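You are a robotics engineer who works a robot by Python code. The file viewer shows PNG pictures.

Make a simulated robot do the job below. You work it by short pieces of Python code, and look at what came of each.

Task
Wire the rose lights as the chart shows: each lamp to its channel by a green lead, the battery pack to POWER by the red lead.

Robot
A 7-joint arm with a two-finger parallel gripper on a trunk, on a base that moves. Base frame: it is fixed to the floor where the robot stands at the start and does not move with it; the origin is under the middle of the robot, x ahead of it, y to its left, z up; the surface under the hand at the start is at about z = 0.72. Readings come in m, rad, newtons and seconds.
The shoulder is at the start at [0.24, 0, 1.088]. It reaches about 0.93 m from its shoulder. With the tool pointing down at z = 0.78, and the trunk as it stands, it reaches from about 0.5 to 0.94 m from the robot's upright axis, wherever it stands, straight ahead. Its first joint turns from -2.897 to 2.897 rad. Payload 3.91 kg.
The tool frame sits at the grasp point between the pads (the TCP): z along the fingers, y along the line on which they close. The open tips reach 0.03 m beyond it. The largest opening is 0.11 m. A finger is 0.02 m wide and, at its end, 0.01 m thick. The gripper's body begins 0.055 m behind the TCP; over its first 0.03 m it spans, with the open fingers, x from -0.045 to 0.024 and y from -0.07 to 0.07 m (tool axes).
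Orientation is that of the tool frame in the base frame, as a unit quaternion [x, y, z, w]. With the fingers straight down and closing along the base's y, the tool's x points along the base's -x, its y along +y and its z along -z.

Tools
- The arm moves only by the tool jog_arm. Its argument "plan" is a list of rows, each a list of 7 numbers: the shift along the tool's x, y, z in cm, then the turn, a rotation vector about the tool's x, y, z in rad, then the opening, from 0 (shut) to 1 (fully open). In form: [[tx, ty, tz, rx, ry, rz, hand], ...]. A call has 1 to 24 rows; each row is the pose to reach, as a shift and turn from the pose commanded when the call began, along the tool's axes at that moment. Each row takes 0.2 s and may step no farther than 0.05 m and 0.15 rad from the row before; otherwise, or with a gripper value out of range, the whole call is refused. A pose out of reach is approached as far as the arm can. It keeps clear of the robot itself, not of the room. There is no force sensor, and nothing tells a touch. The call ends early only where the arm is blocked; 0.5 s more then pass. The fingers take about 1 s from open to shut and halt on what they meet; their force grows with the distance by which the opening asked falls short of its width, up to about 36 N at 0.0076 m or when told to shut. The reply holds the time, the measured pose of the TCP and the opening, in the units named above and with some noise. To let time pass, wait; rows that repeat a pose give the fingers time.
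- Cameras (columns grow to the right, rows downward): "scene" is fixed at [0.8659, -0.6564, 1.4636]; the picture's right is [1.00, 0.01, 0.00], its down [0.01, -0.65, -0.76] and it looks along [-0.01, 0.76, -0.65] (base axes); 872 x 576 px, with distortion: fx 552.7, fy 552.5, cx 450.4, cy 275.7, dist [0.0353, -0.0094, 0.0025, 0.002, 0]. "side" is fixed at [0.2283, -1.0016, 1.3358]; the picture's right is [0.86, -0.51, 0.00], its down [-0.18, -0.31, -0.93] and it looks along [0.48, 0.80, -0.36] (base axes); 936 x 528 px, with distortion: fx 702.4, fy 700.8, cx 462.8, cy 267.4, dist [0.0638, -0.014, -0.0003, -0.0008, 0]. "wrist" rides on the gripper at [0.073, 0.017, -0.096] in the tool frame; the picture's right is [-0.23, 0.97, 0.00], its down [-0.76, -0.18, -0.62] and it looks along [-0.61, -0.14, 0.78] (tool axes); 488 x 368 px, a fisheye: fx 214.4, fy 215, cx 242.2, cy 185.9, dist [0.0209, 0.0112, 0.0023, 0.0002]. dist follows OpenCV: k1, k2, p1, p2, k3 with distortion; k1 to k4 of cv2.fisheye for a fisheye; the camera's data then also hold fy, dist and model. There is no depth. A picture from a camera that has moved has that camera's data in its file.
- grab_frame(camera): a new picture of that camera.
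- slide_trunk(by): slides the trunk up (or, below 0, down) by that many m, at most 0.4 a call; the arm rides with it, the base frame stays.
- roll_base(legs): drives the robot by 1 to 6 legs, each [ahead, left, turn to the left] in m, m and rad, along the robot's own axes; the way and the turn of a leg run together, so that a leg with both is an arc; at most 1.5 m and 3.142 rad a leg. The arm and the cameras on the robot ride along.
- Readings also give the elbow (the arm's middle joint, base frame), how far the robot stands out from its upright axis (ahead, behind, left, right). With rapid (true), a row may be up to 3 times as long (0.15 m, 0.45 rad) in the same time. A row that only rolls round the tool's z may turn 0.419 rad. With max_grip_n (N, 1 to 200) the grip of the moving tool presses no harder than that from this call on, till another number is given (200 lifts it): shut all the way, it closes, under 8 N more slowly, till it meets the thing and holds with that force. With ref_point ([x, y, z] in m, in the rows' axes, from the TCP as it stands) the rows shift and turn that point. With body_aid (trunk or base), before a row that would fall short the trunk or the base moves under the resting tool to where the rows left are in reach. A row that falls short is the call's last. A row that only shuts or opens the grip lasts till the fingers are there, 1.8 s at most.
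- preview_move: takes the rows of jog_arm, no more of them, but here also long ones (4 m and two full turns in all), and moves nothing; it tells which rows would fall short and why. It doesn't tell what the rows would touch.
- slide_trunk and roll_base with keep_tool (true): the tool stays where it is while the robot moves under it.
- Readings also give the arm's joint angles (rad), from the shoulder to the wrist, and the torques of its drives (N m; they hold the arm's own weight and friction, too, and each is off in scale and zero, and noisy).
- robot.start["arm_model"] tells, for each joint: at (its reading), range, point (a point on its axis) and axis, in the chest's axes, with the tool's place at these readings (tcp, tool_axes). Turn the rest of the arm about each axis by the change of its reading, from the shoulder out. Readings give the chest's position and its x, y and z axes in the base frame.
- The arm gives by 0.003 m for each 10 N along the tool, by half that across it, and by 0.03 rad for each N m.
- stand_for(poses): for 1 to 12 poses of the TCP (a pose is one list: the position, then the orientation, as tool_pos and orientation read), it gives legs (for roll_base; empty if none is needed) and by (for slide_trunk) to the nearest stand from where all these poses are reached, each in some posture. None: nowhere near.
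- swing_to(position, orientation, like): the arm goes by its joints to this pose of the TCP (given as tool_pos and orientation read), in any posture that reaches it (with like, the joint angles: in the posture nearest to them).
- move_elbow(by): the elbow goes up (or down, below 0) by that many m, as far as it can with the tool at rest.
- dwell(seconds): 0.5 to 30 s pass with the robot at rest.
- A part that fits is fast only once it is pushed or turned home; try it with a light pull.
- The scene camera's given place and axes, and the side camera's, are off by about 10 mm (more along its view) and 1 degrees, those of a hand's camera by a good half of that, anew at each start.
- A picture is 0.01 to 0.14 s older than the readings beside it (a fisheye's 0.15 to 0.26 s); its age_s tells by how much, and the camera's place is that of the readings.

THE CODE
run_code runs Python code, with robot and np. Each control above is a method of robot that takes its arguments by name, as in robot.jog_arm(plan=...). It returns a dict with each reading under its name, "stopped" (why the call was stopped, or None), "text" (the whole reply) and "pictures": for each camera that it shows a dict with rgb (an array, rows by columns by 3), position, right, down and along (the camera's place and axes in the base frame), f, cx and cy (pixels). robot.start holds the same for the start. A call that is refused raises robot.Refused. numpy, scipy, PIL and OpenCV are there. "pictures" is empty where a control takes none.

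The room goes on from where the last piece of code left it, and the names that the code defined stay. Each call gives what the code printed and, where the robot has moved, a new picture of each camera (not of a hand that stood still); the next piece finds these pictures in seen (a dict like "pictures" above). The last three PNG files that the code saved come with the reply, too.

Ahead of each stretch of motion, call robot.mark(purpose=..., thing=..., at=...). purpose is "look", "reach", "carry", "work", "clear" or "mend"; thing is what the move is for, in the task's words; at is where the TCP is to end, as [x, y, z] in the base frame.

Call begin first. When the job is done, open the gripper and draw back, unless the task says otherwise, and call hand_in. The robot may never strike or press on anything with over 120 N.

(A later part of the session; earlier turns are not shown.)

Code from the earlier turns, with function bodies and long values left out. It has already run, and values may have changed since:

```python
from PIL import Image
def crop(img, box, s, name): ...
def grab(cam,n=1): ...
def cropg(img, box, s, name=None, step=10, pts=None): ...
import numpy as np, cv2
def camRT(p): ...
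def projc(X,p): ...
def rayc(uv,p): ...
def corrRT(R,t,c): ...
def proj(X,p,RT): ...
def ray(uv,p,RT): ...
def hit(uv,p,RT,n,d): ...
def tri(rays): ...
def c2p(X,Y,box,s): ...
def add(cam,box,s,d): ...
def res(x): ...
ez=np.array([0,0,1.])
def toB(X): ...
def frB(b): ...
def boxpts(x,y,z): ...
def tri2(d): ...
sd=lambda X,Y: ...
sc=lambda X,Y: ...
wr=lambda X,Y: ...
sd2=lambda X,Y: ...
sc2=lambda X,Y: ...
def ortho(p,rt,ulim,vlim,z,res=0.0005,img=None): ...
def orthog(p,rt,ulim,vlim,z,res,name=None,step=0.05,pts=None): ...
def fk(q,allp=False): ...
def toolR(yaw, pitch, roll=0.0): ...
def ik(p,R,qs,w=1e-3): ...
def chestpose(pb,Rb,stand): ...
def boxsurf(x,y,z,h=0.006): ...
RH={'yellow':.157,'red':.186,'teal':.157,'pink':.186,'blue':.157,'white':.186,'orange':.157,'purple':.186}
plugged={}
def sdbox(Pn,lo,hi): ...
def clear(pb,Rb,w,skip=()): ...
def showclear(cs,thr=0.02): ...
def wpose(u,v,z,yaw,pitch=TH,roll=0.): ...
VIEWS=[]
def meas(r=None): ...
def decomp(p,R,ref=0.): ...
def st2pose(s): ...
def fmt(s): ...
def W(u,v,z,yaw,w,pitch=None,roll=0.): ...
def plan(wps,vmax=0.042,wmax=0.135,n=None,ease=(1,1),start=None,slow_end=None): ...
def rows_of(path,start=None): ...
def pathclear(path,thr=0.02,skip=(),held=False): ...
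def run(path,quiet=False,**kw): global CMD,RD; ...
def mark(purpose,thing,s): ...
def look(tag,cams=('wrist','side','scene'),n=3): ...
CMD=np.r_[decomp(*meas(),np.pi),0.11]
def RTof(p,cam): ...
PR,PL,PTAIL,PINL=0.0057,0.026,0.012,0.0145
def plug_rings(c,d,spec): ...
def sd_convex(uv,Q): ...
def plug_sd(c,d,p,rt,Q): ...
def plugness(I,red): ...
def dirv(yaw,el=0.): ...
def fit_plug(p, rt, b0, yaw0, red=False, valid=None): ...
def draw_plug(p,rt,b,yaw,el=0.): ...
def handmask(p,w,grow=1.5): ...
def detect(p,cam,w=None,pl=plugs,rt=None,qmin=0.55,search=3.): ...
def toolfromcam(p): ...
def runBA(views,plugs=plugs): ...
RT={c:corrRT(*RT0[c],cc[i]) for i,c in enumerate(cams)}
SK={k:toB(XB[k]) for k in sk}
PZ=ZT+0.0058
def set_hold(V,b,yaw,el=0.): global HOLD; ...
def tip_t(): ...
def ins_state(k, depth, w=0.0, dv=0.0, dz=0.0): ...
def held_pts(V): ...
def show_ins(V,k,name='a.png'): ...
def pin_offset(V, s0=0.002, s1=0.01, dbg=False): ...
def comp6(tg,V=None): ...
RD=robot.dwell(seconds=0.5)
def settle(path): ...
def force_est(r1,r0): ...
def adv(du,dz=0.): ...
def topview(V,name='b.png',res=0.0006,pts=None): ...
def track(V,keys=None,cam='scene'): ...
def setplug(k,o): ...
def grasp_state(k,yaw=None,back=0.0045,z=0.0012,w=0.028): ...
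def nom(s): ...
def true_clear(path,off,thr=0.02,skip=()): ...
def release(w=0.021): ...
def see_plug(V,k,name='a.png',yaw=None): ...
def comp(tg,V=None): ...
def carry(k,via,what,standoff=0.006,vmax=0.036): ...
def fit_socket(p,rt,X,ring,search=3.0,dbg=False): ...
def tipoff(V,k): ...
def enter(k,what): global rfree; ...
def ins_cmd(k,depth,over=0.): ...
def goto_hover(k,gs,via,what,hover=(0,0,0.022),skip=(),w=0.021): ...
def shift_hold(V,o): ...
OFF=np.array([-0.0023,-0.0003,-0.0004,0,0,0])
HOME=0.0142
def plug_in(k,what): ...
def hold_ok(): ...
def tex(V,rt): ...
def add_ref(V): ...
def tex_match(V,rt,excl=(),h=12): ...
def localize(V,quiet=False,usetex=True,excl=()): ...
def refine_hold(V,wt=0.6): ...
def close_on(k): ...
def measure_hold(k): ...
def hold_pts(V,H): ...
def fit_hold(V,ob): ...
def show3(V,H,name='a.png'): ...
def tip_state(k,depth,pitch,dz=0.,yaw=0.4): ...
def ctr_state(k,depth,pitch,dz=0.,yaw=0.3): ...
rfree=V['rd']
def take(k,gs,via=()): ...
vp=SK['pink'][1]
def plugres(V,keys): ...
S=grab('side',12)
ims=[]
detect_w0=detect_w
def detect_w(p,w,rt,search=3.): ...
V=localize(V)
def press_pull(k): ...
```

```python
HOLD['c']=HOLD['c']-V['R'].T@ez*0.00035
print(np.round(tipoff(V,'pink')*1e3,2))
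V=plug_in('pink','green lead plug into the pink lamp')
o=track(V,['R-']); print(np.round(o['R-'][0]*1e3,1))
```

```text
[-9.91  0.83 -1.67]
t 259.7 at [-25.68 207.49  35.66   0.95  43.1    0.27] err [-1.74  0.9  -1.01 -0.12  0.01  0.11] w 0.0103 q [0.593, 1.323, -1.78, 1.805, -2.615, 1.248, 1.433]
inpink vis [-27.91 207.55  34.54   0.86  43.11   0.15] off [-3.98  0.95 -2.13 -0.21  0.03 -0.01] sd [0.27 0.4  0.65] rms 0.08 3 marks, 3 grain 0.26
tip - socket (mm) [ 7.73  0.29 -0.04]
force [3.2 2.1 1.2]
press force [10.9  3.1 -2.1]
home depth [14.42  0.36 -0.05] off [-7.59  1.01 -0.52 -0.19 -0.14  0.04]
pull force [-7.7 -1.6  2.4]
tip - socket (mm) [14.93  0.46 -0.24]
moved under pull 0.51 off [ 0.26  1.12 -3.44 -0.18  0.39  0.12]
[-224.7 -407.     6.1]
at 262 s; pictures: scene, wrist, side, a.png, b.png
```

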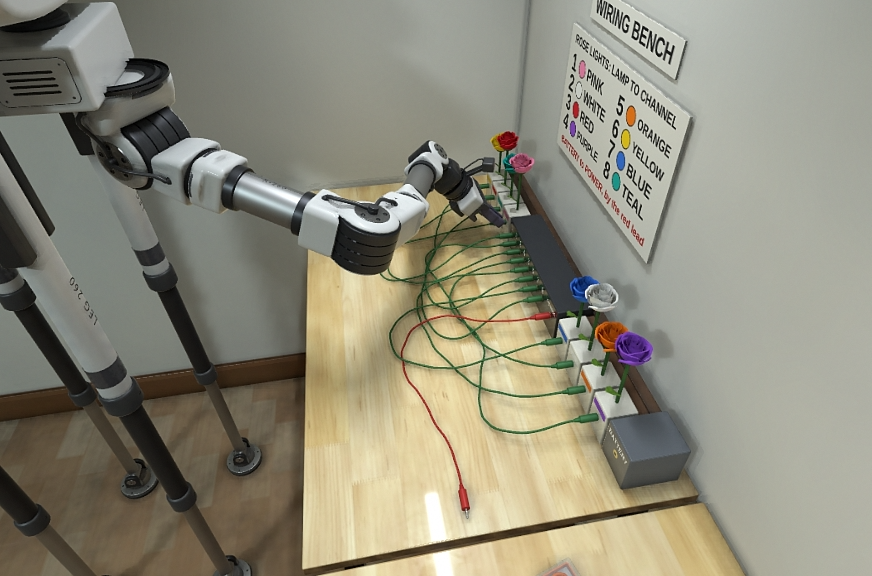

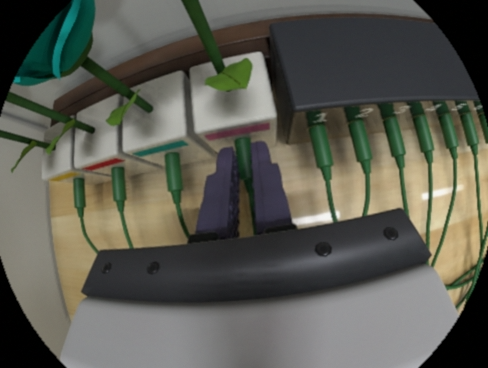

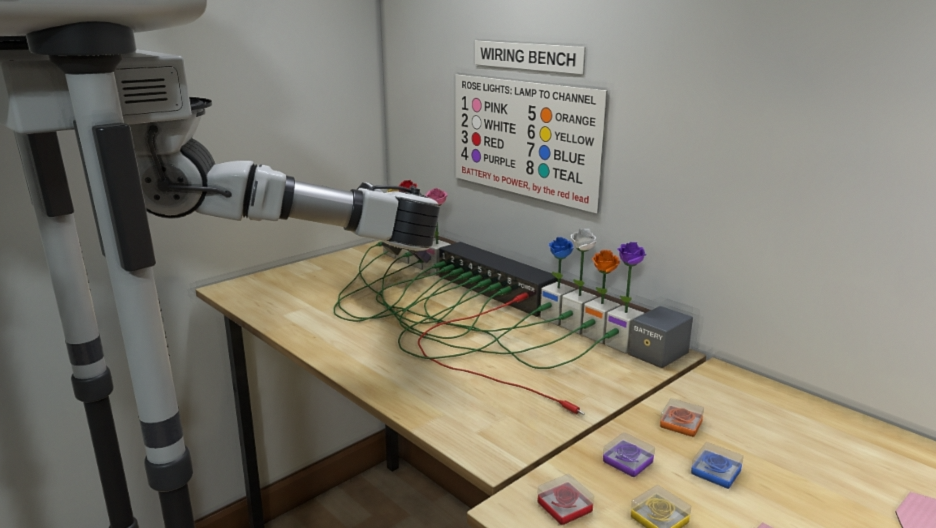

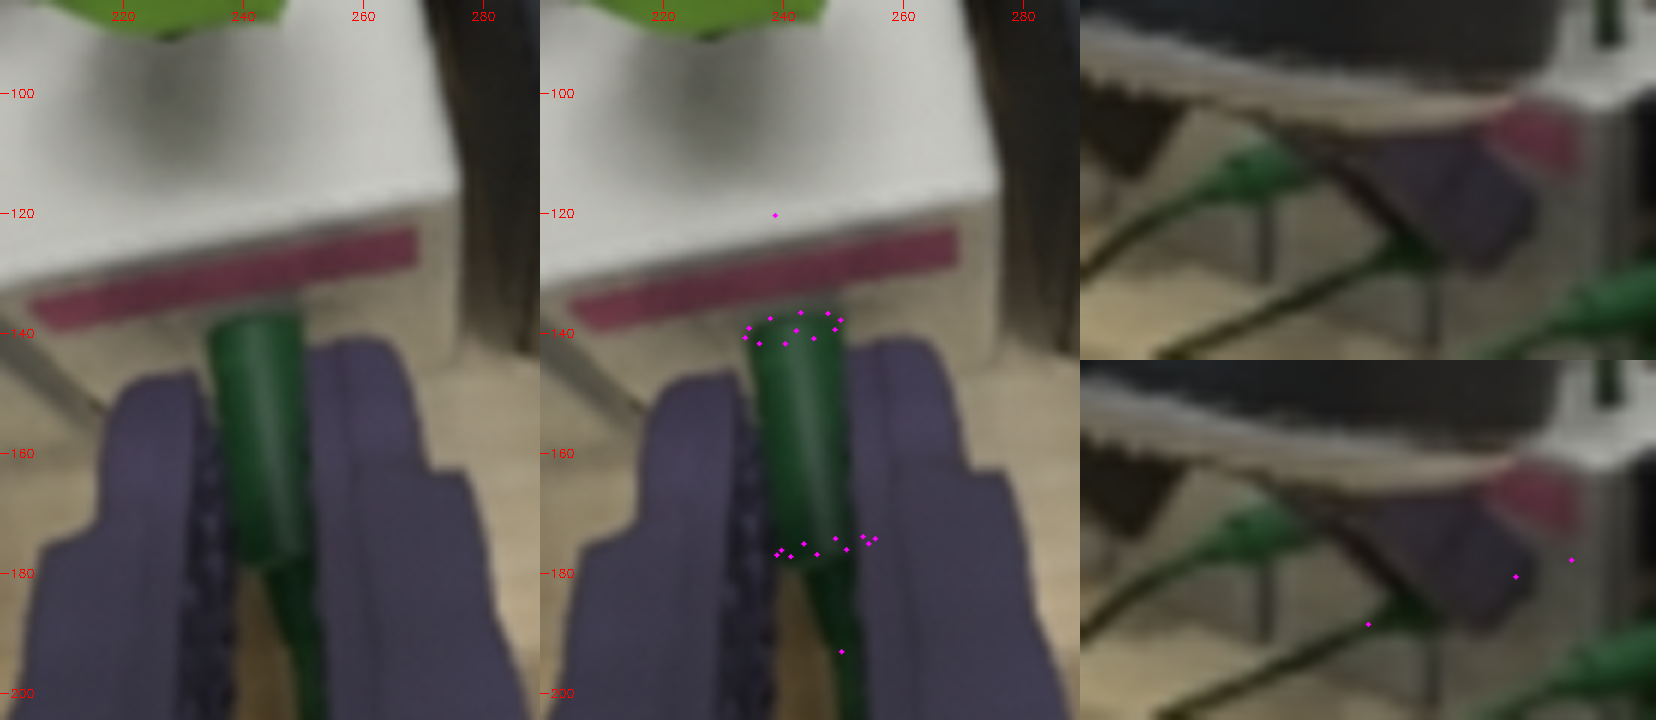

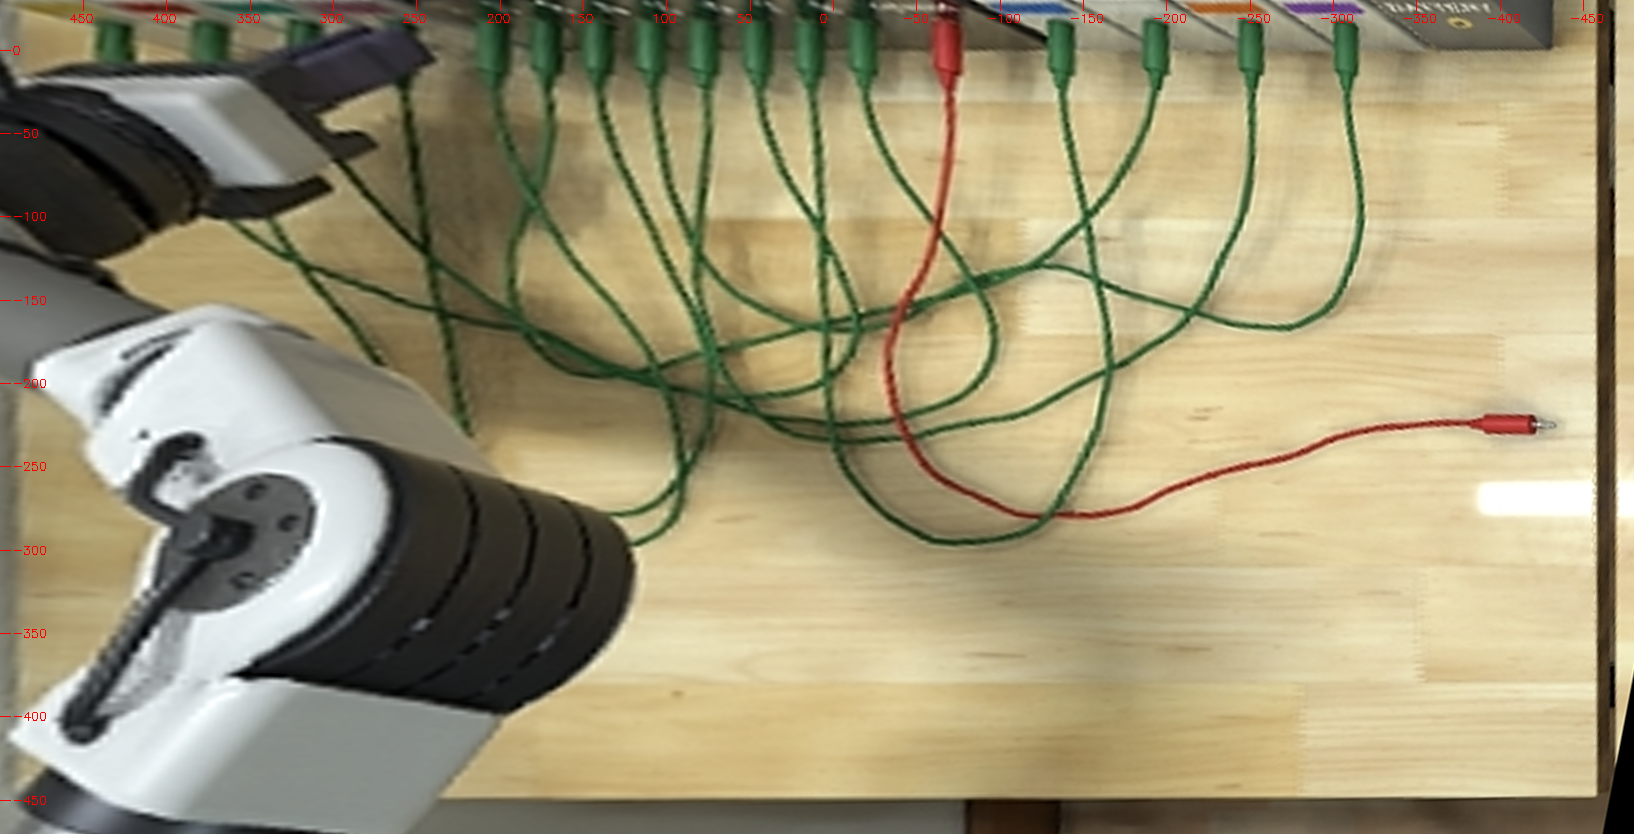

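```python
w=0.021
gs=grasp_state('R-',back=0.0054,w=w); hov=gs.copy(); hov[2]+=0.022
op=CMD.copy(); op[6]=w
via=[W(-0.110,0.145,0.102,-6,w),W(-0.170,-0.12,0.104,-45,w),W(-0.218,-0.352,0.060,-84,w)]
path=settle(plan([op+[-0.020,0,0.028,0,0,0,0]]+via+[nom(hov)],vmax=0.045,start=op))
txt=robot.preview_move(plan=rows_of(list(path)+[nom(gs)]))['text']; print(len(path),txt); print(true_clear(path,OFF,0.05,skip=('pink',)))
assert 'every row' in txt
V=goto_hover('R-',gs,via,'red lead, plug for the battery pack',skip=('pink',),w=w)
print('elbow',np.round(toB(np.array(RD['elbow'])),3))
```

```text
20 every row is in reach
{'body-rose': 32.9, 'fing-table': 23.5, 'fing-row': 8.3, 'fing-rose': 31.2, 'fing-plug': 24.1}
20 {'fing-row': 8.2}
t 266.9 at [-223.66 -402.64   25.42  -90.83   42.93    0.08] err [-1.21 -1.71  1.52  0.01 -0.07  0.08] w 0.0211 q [1.504, 1.379, -1.824, 1.716, -2.513, 1.595, 1.925]
hoverR- vis [-224.68 -402.51   22.31  -90.92   42.82   -0.06] off [-2.22 -1.58 -1.59 -0.09 -0.18 -0.06] sd [0.19 0.45 0.11] rms 0.07 1 marks, 62 grain 0.19
R- [-224.79 -407.28    6.1 ] yaw -90.88 rms 0.066 grow 0.11 shift [ 0.  -0.7  0. ]
elbow [-0.566 -0.311  0.29 ]
at 267 s; pictures: scene, wrist, side, a.png, b.png
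```

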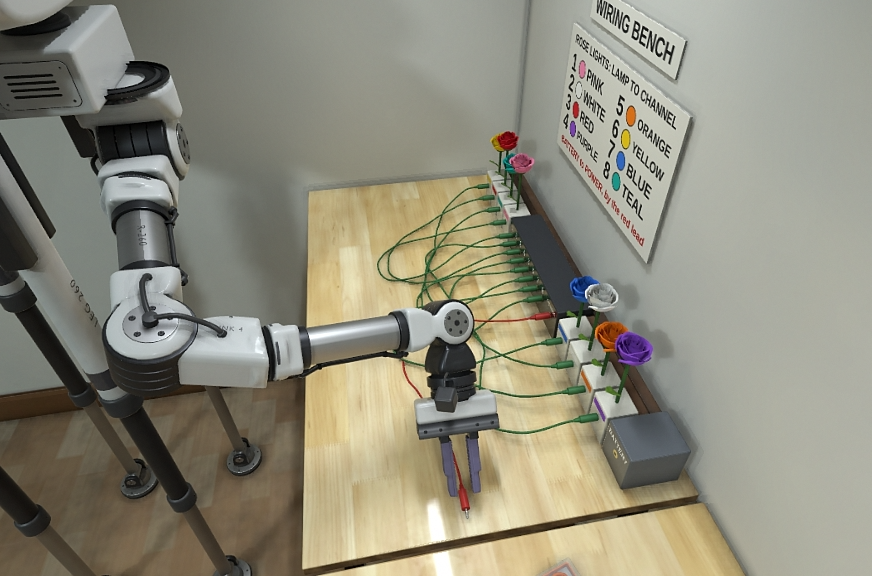

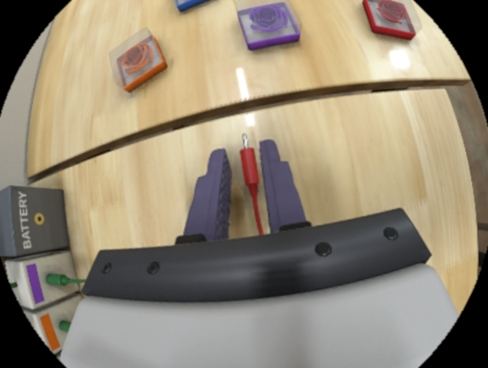

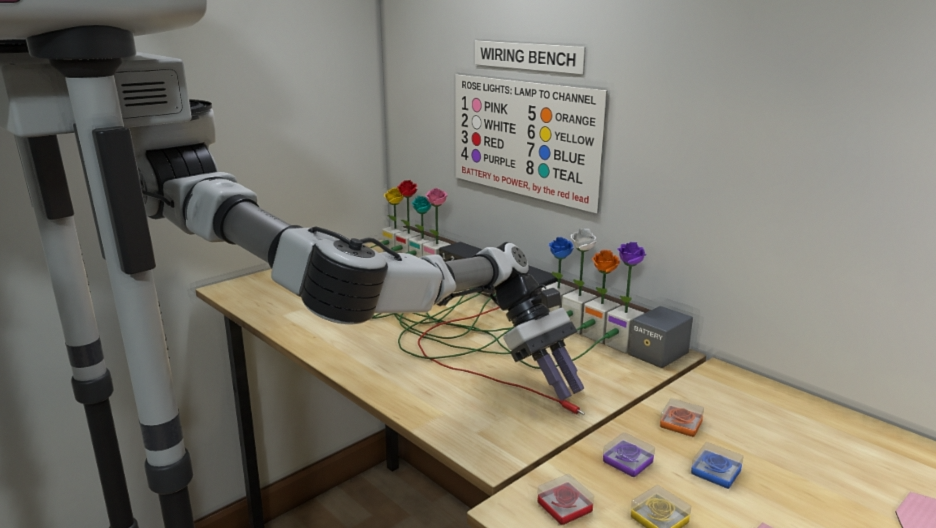

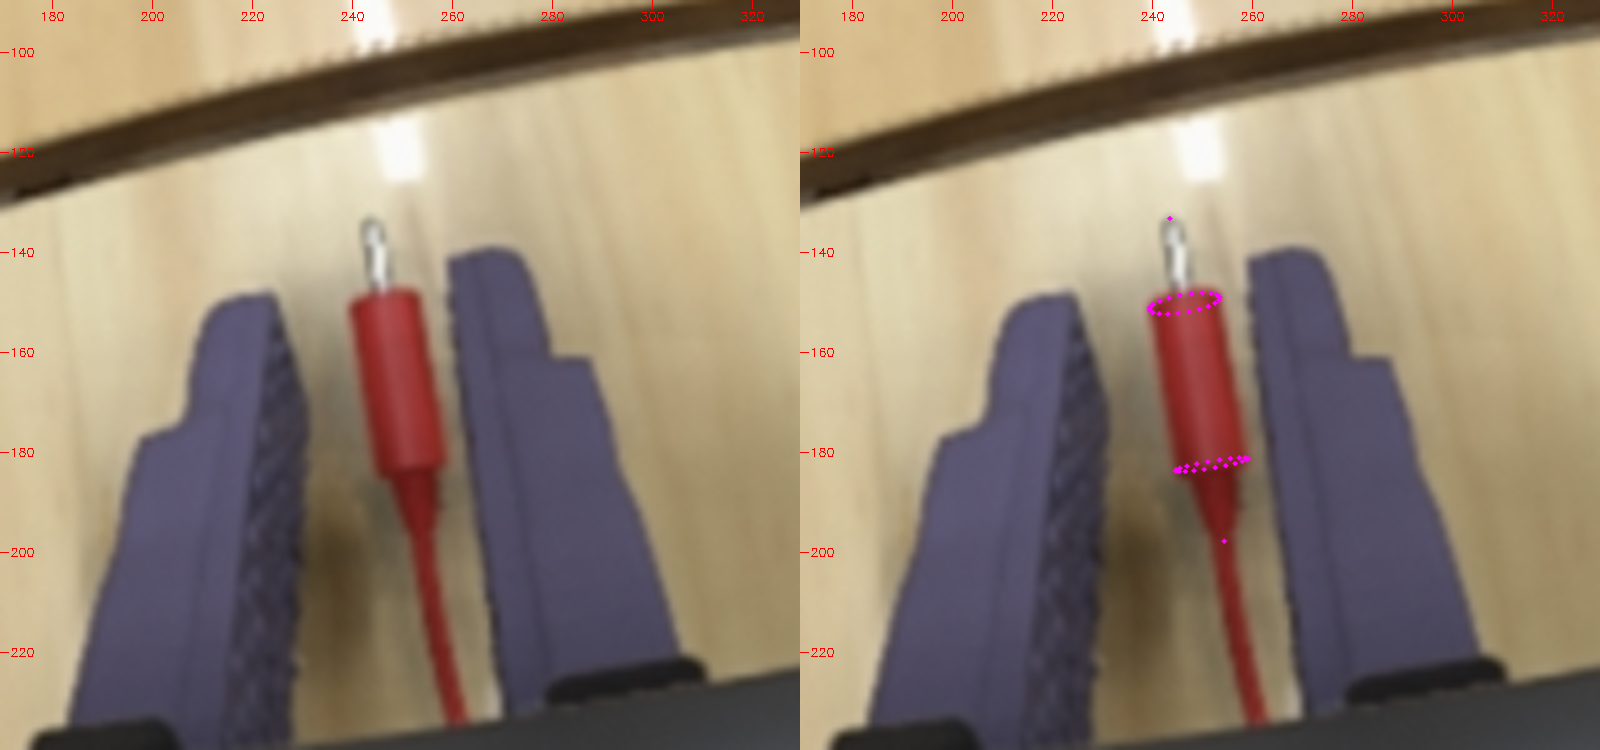

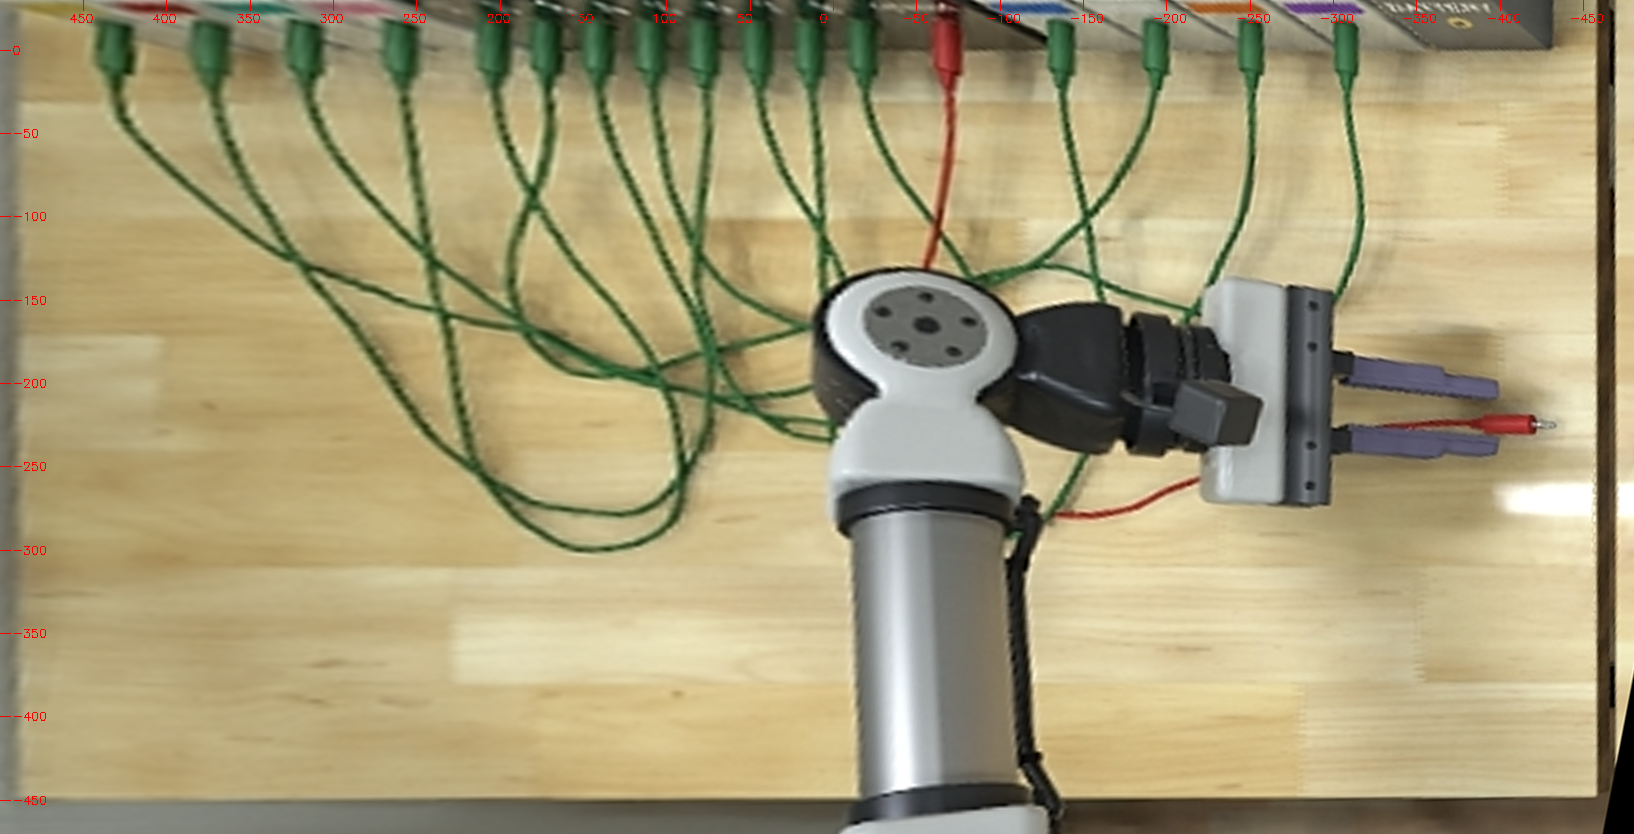

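```python
add_ref(V); gs=grasp_state('R-',back=0.0050,z=0.0002,w=0.021); V=take('R-',gs); hold_ok()
vp=SK['battery'][1]
viaB=[W(-0.214,-0.403,0.020,-79,0),W(-0.145,-0.402,0.038,-38,0),W(-0.066,vp-0.0005,0.037,-3,0)]
path=settle(plan(viaB+[nom(ins_state('battery',-0.006))],vmax=0.034))
print(len(path),robot.preview_move(plan=rows_of(list(path)+[nom(ins_state('battery',0.02))]))['text'],true_clear(list(path)+[nom(ins_state('battery',0.015))],OFF,0.04))
```

```text
t 268.9 at [-223.52 -400.42    2.82  -90.83   42.93    0.08] err [-1.02  0.28  0.73  0.05 -0.07  0.08] w 0.0104 q [1.499, 1.351, -1.854, 1.693, -2.543, 1.573, 1.941]
heldR- vis [-225.63 -400.31    1.    -90.89   42.81   -0.05] off [-3.13  0.4  -1.1  -0.01 -0.19 -0.05] sd [0.14 0.43 0.09] rms 0.15 1 marks, 76 grain 0.19
R- [-225.18 -407.52    6.1 ] yaw -93.47 rms 0.045 grow -0.18 shift [ 0.5 -3.2  0. ]
hold: centre from wedge [7.19 0.55 5.13] yaw -2.58 el 0.19
pin offset 0.18 0.052 pin mid lateral -0.2 yaw -1.16
17 every row is in reach {'fing-table': 1.7, 'fing-row': 4.4, 'fing-plug': 39.1}
at 269 s; pictures: scene, wrist, side, c.png
```

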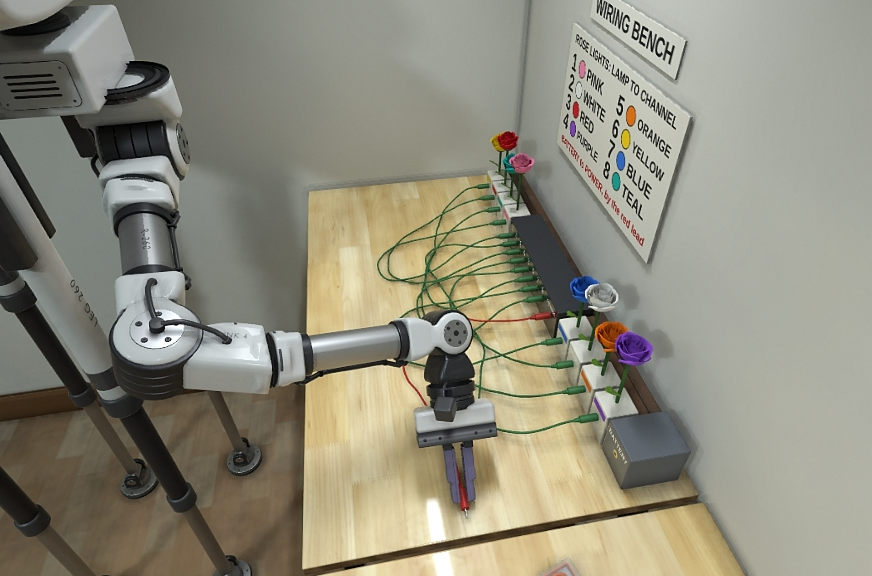

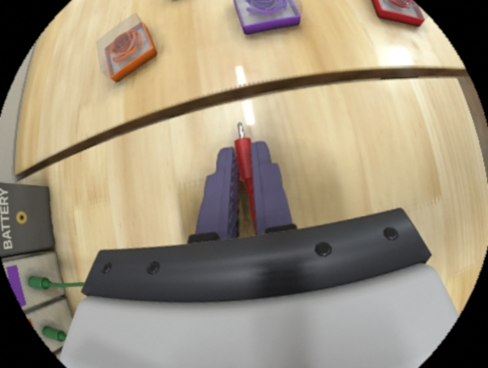

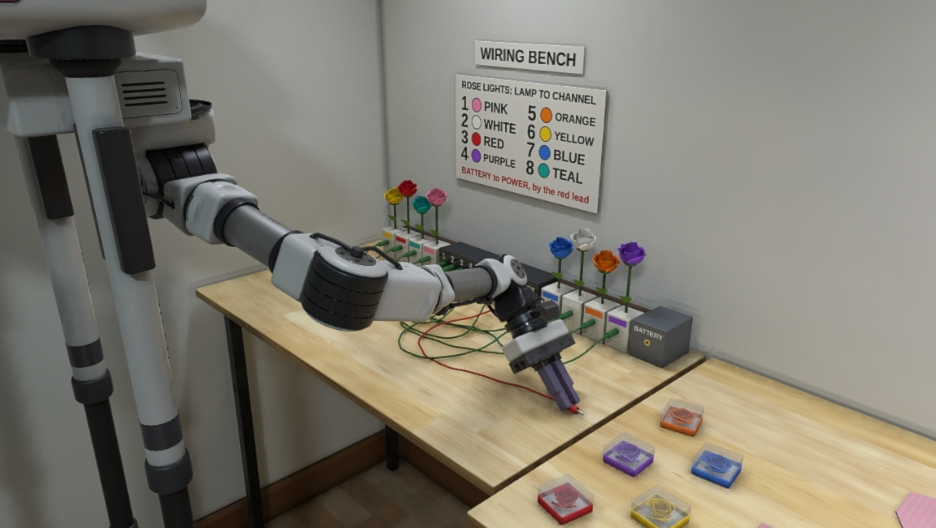

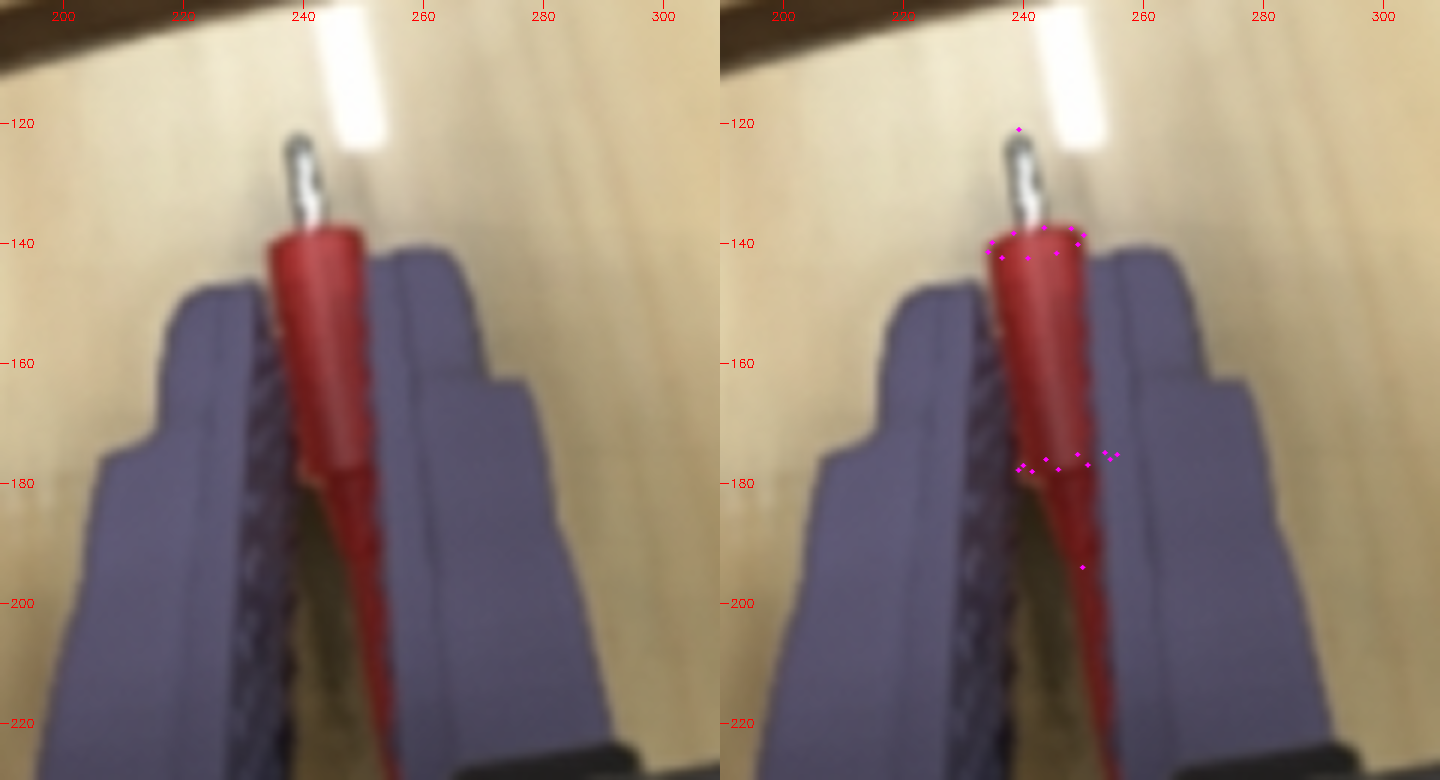

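```python
V=carry('battery',viaB,'red lead plug to the battery pack',vmax=0.034)
print('elbow',np.round(toB(np.array(RD['elbow'])),3))
```

```text
17 {'fing-table': 1.7}
t 272.4 at [ -38.07 -397.17   35.21    1.28   42.87    0.17] err [ 0.06 -0.66  0.11  0.11  0.06  0.17] w 0.0104 q [1.377, 1.478, -1.868, 1.18, -1.272, 0.539, -0.382]
  drop purple+ [-0.3 -1. ]
prebattery vis [ -41.7  -397.55   33.63    1.25   42.83    0.16] off [-3.57 -1.04 -1.46  0.09  0.01  0.16] sd [0.24 0.14 0.47] rms 0.09 3 marks, 6 grain 0.2
tip - socket (mm) [-7.27 -0.7  -1.05]
pin [0.0001 0.0704]
elbow [-0.522 -0.306  0.321]
at 272 s; pictures: scene, wrist, side, a.png, b.png
```

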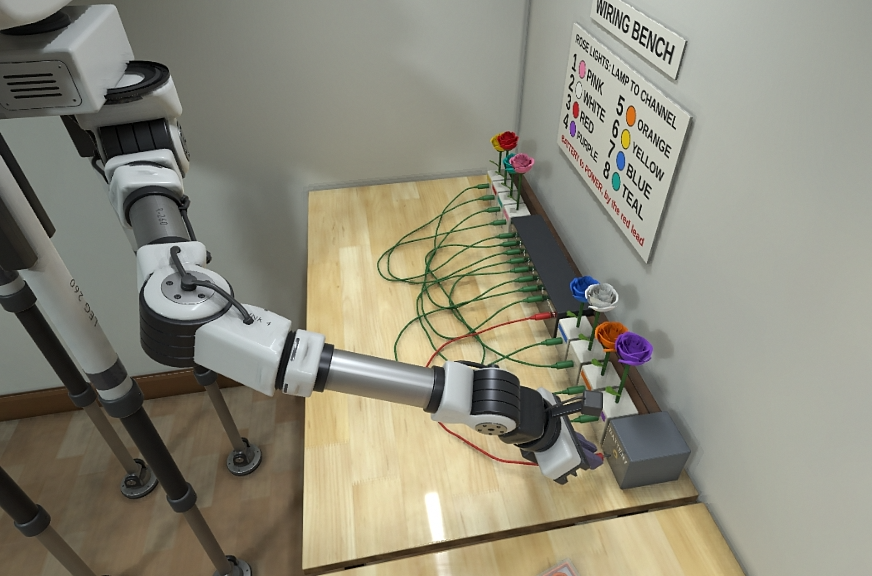

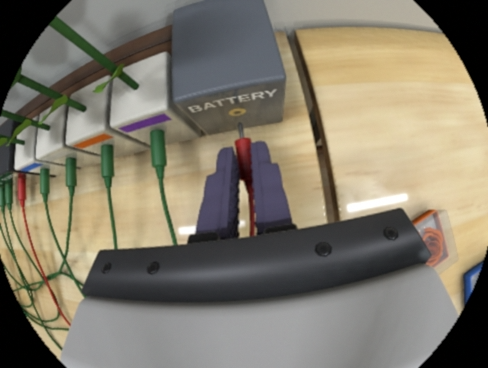

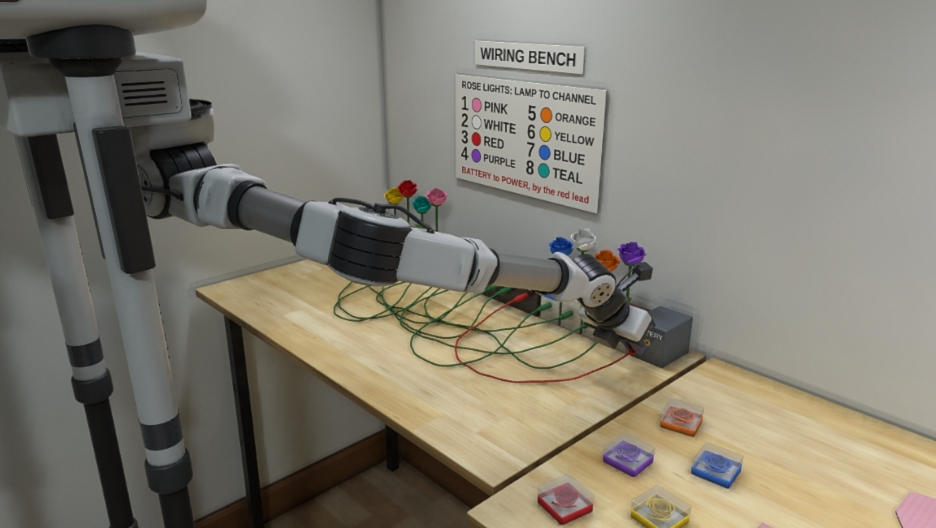

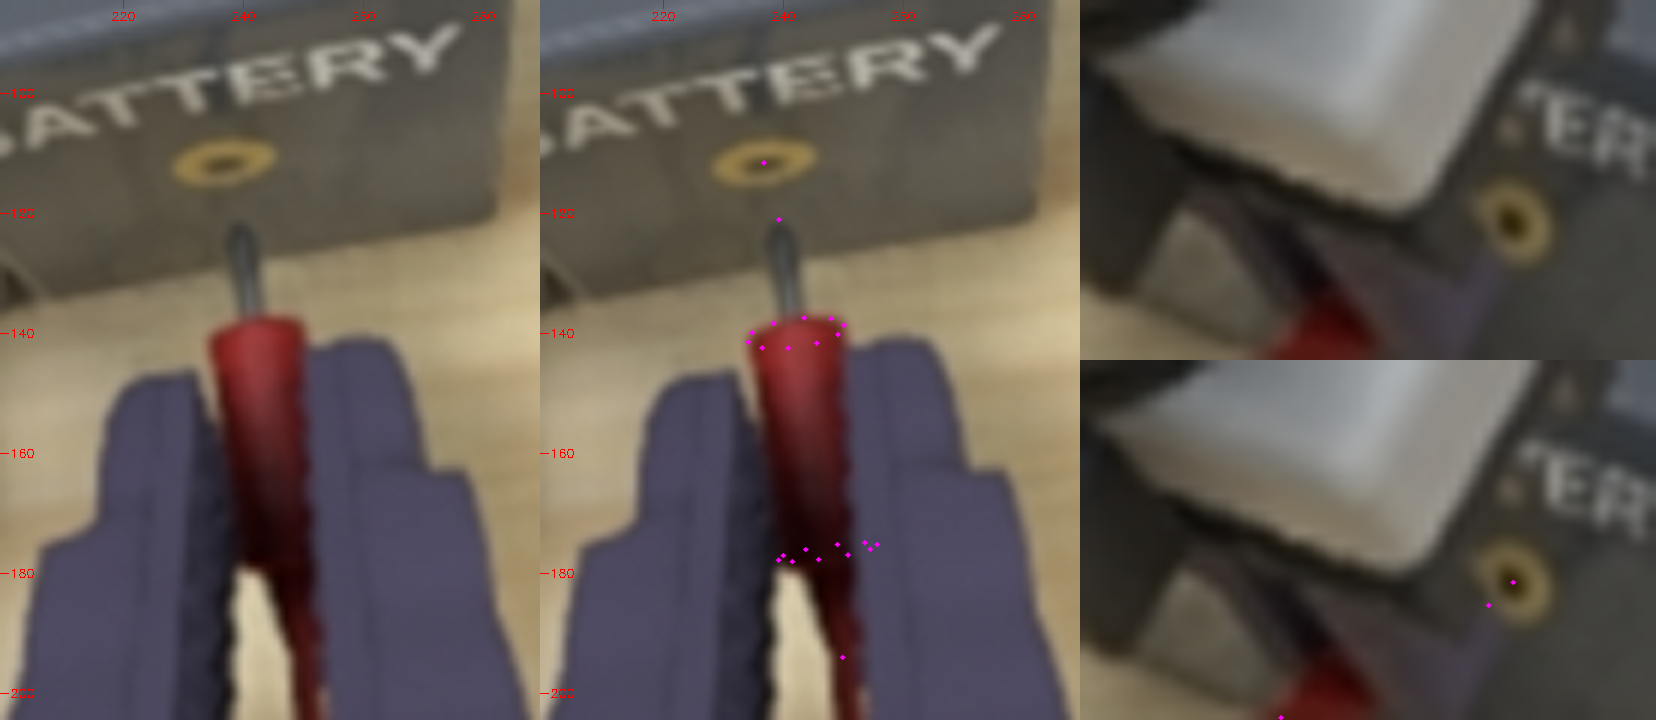

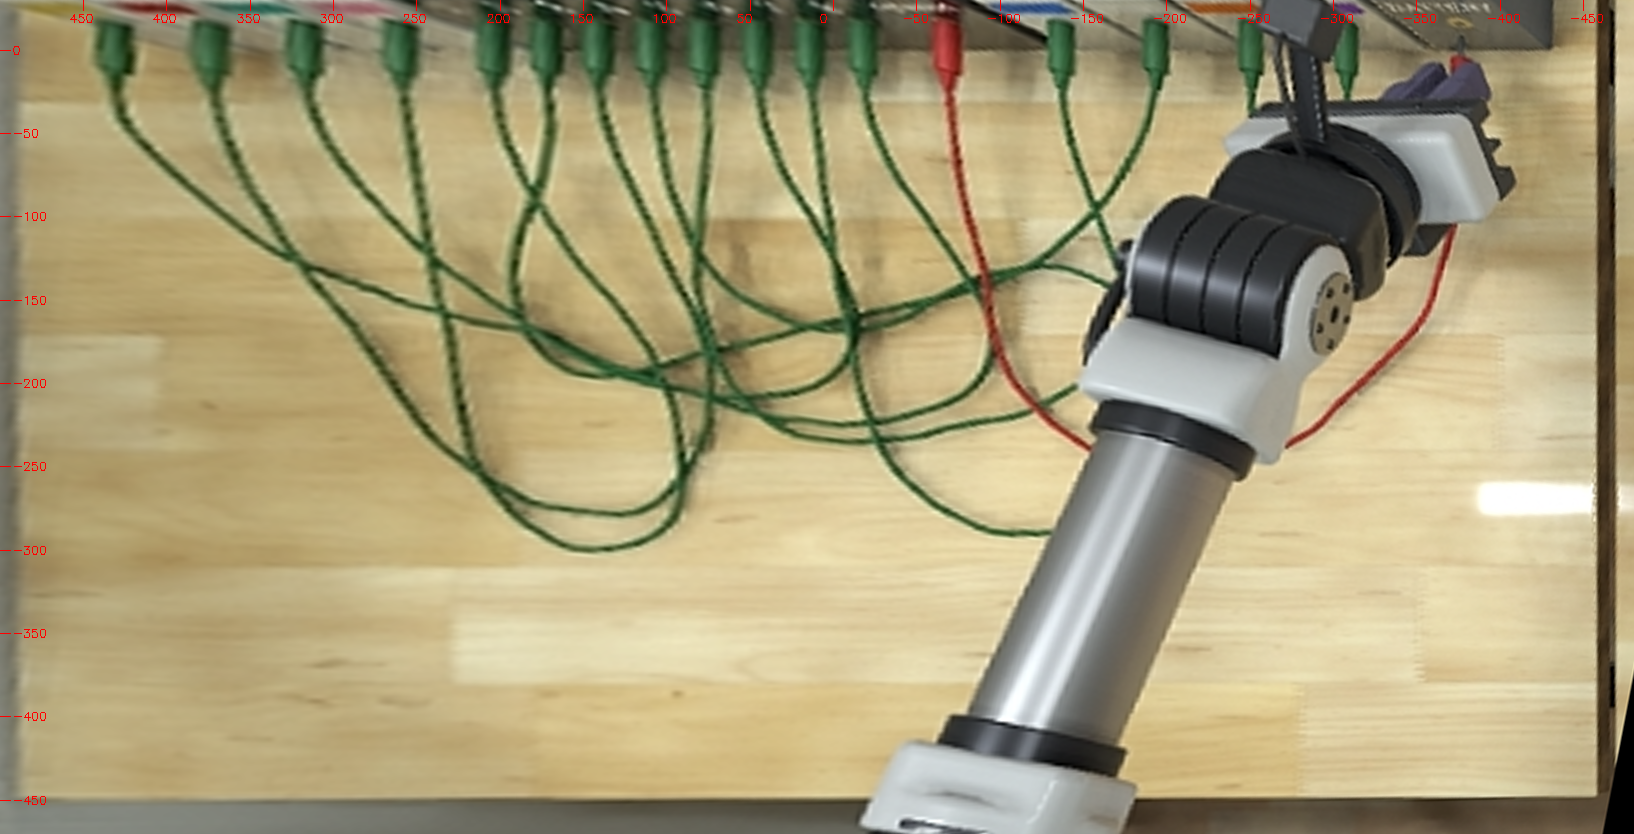

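```python
V=plug_in('battery','red lead plug into the battery pack')
```

```text
t 274.1 at [ -25.9  -397.     35.82    1.06   42.92   -0.37] err [-0.54 -1.23 -0.34 -0.01  0.12 -0.22] w 0.0104 q [1.34, 1.478, -1.866, 1.143, -1.276, 0.543, -0.375]
inbattery vis [ -28.58 -396.51   35.05    1.3    42.81   -0.45] off [-3.21 -0.74 -1.11  0.23  0.02 -0.29] sd [0.34 0.49 0.76] rms 0.19 3 marks, 4 grain 0.34
tip - socket (mm) [5.85 0.42 0.36]
force [ 3.4  1.4 -1.1]
press force [10.2 -1.9 -2.9]
home depth [15.36  0.61 -0.05] off [-6.35 -0.68  0.17  0.47 -0.26 -0.07]
pull force [-4.8  2.3  2.6]
tip - socket (mm) [15.26  0.31  0.61]
moved under pull -0.1 off [-0.32 -0.88 -1.43  0.26  0.15 -0.37]
at 276 s; pictures: scene, wrist, side, a.png, b.png
```

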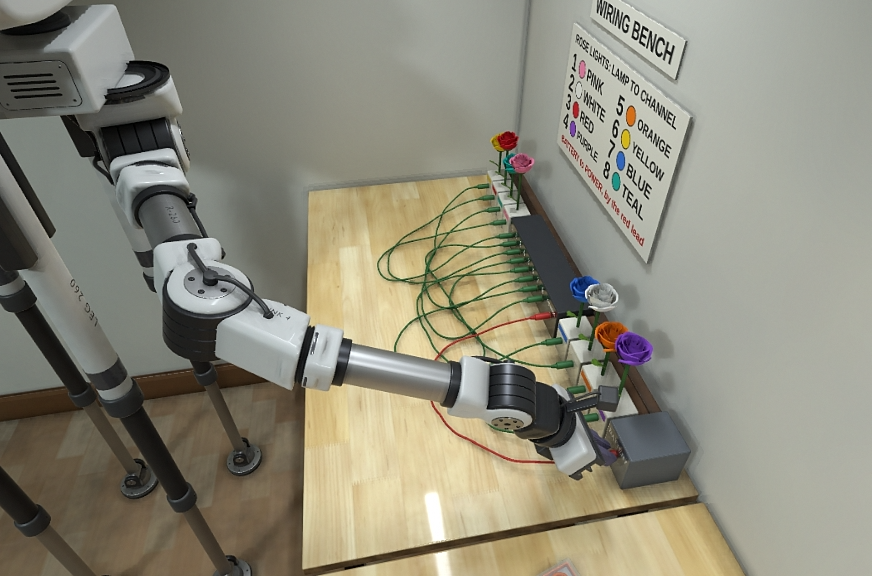

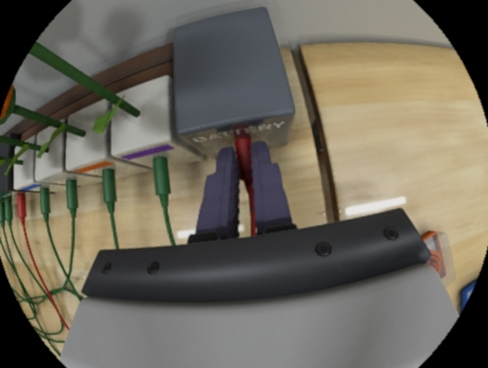

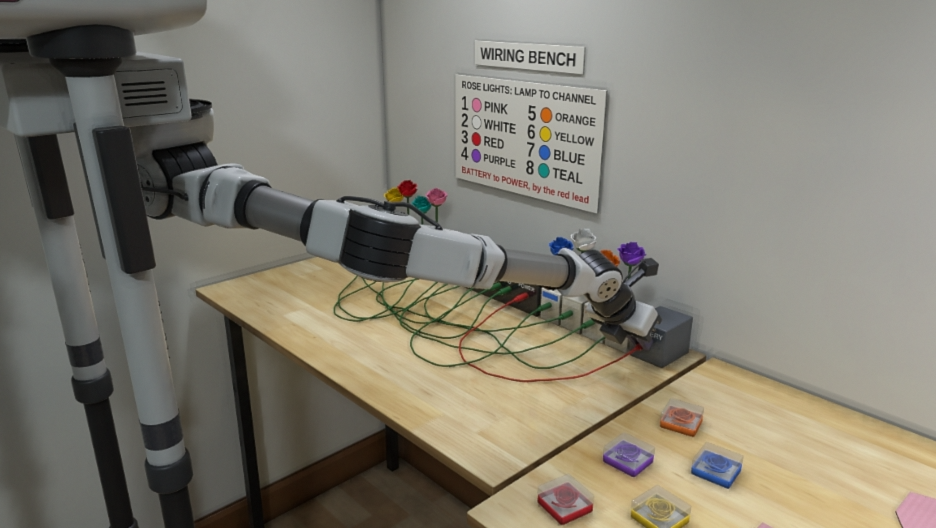

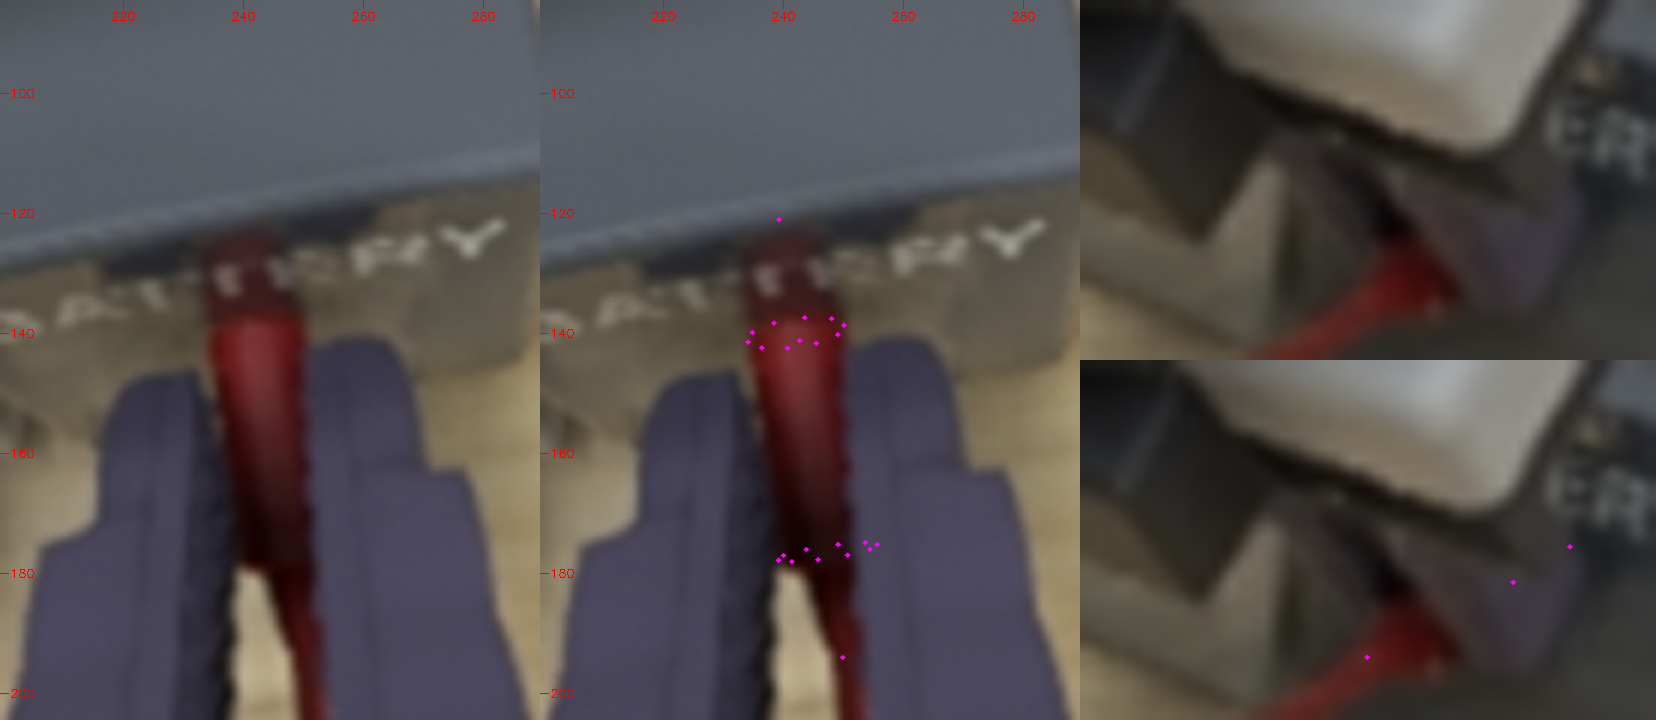

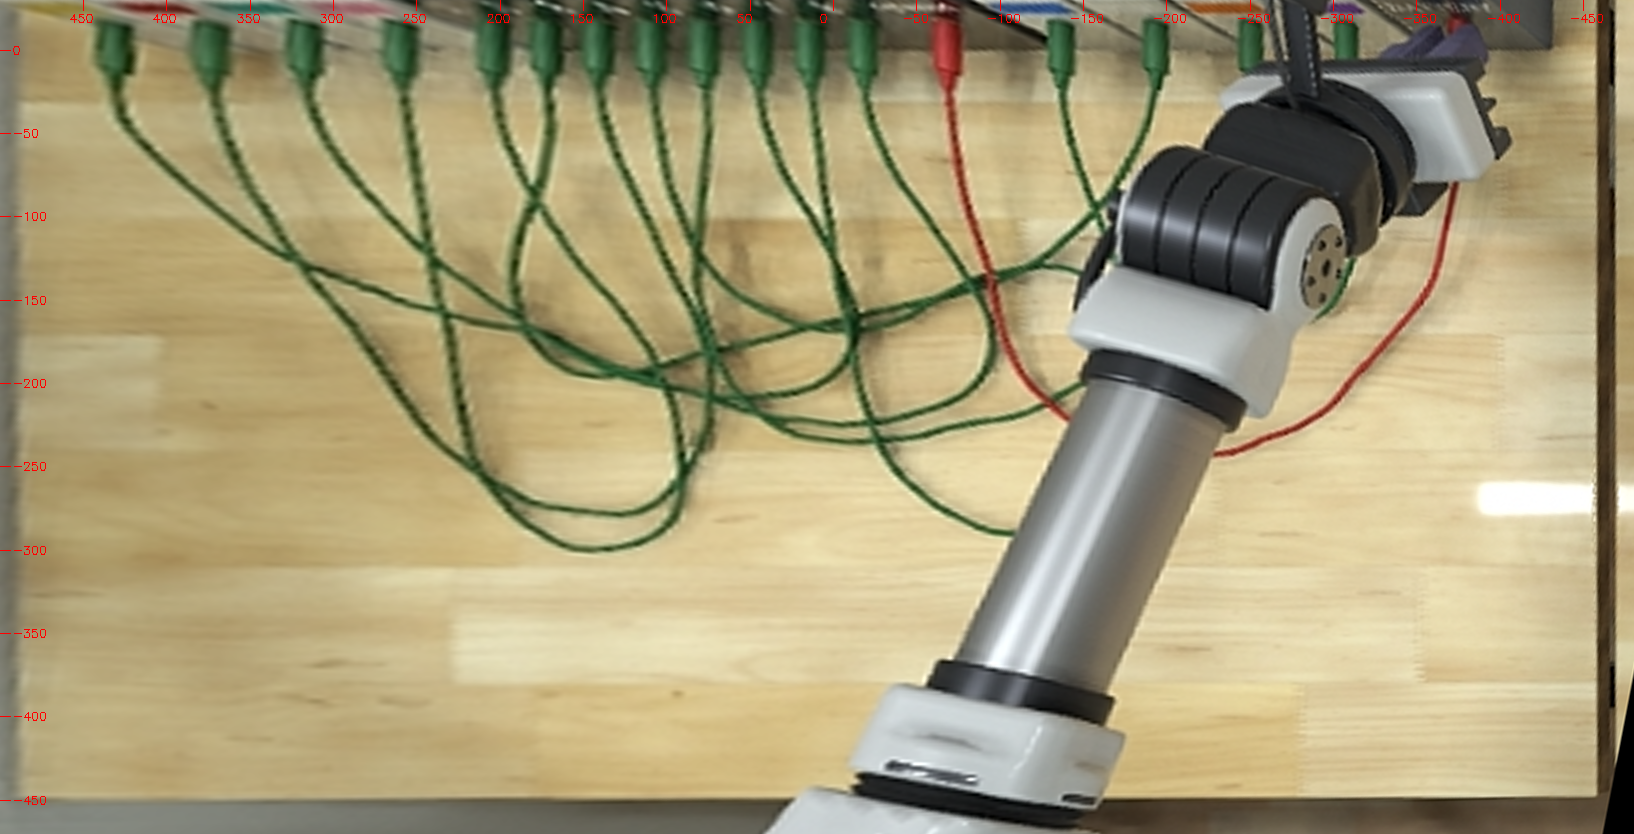

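```python
w=0.024
op=CMD.copy(); op[6]=w
end=W(-0.235,-0.395,0.150,0,0.085)
path=plan([op+[-0.020,0,0.028,0,0,0,0],W(-0.115,-0.396,0.110,0.5,0.05),end],vmax=0.045,start=op)
txt=robot.preview_move(plan=rows_of(path))['text']; print(len(path),txt,true_clear(path,OFF,0.03,skip=('battery',)))
assert 'every row' in txt
mark('clear','red lead plug in the battery pack',end)
run([op],quiet=True); run(path)
V=look('final',n=6); topview(V)
cropg(V['side']['rgb'],(370,220,700,380),5,'a.png',step=0)
cropg(V['scene']['rgb'],(440,120,700,500),4,'c.png',step=0)
```

```text
8 every row is in reach {'fing-row': 6.2}
t 279.8 at [-236.85 -395.32  150.57   -0.03   43.14   -0.34] err [-1.85 -0.32  0.57 -0.03  0.14 -0.34] w 0.085 q [1.962, 1.747, -1.808, 1.827, -1.253, 0.56, -0.293]
at 280 s; pictures: scene, wrist, side, b.png, a.png, c.png
```

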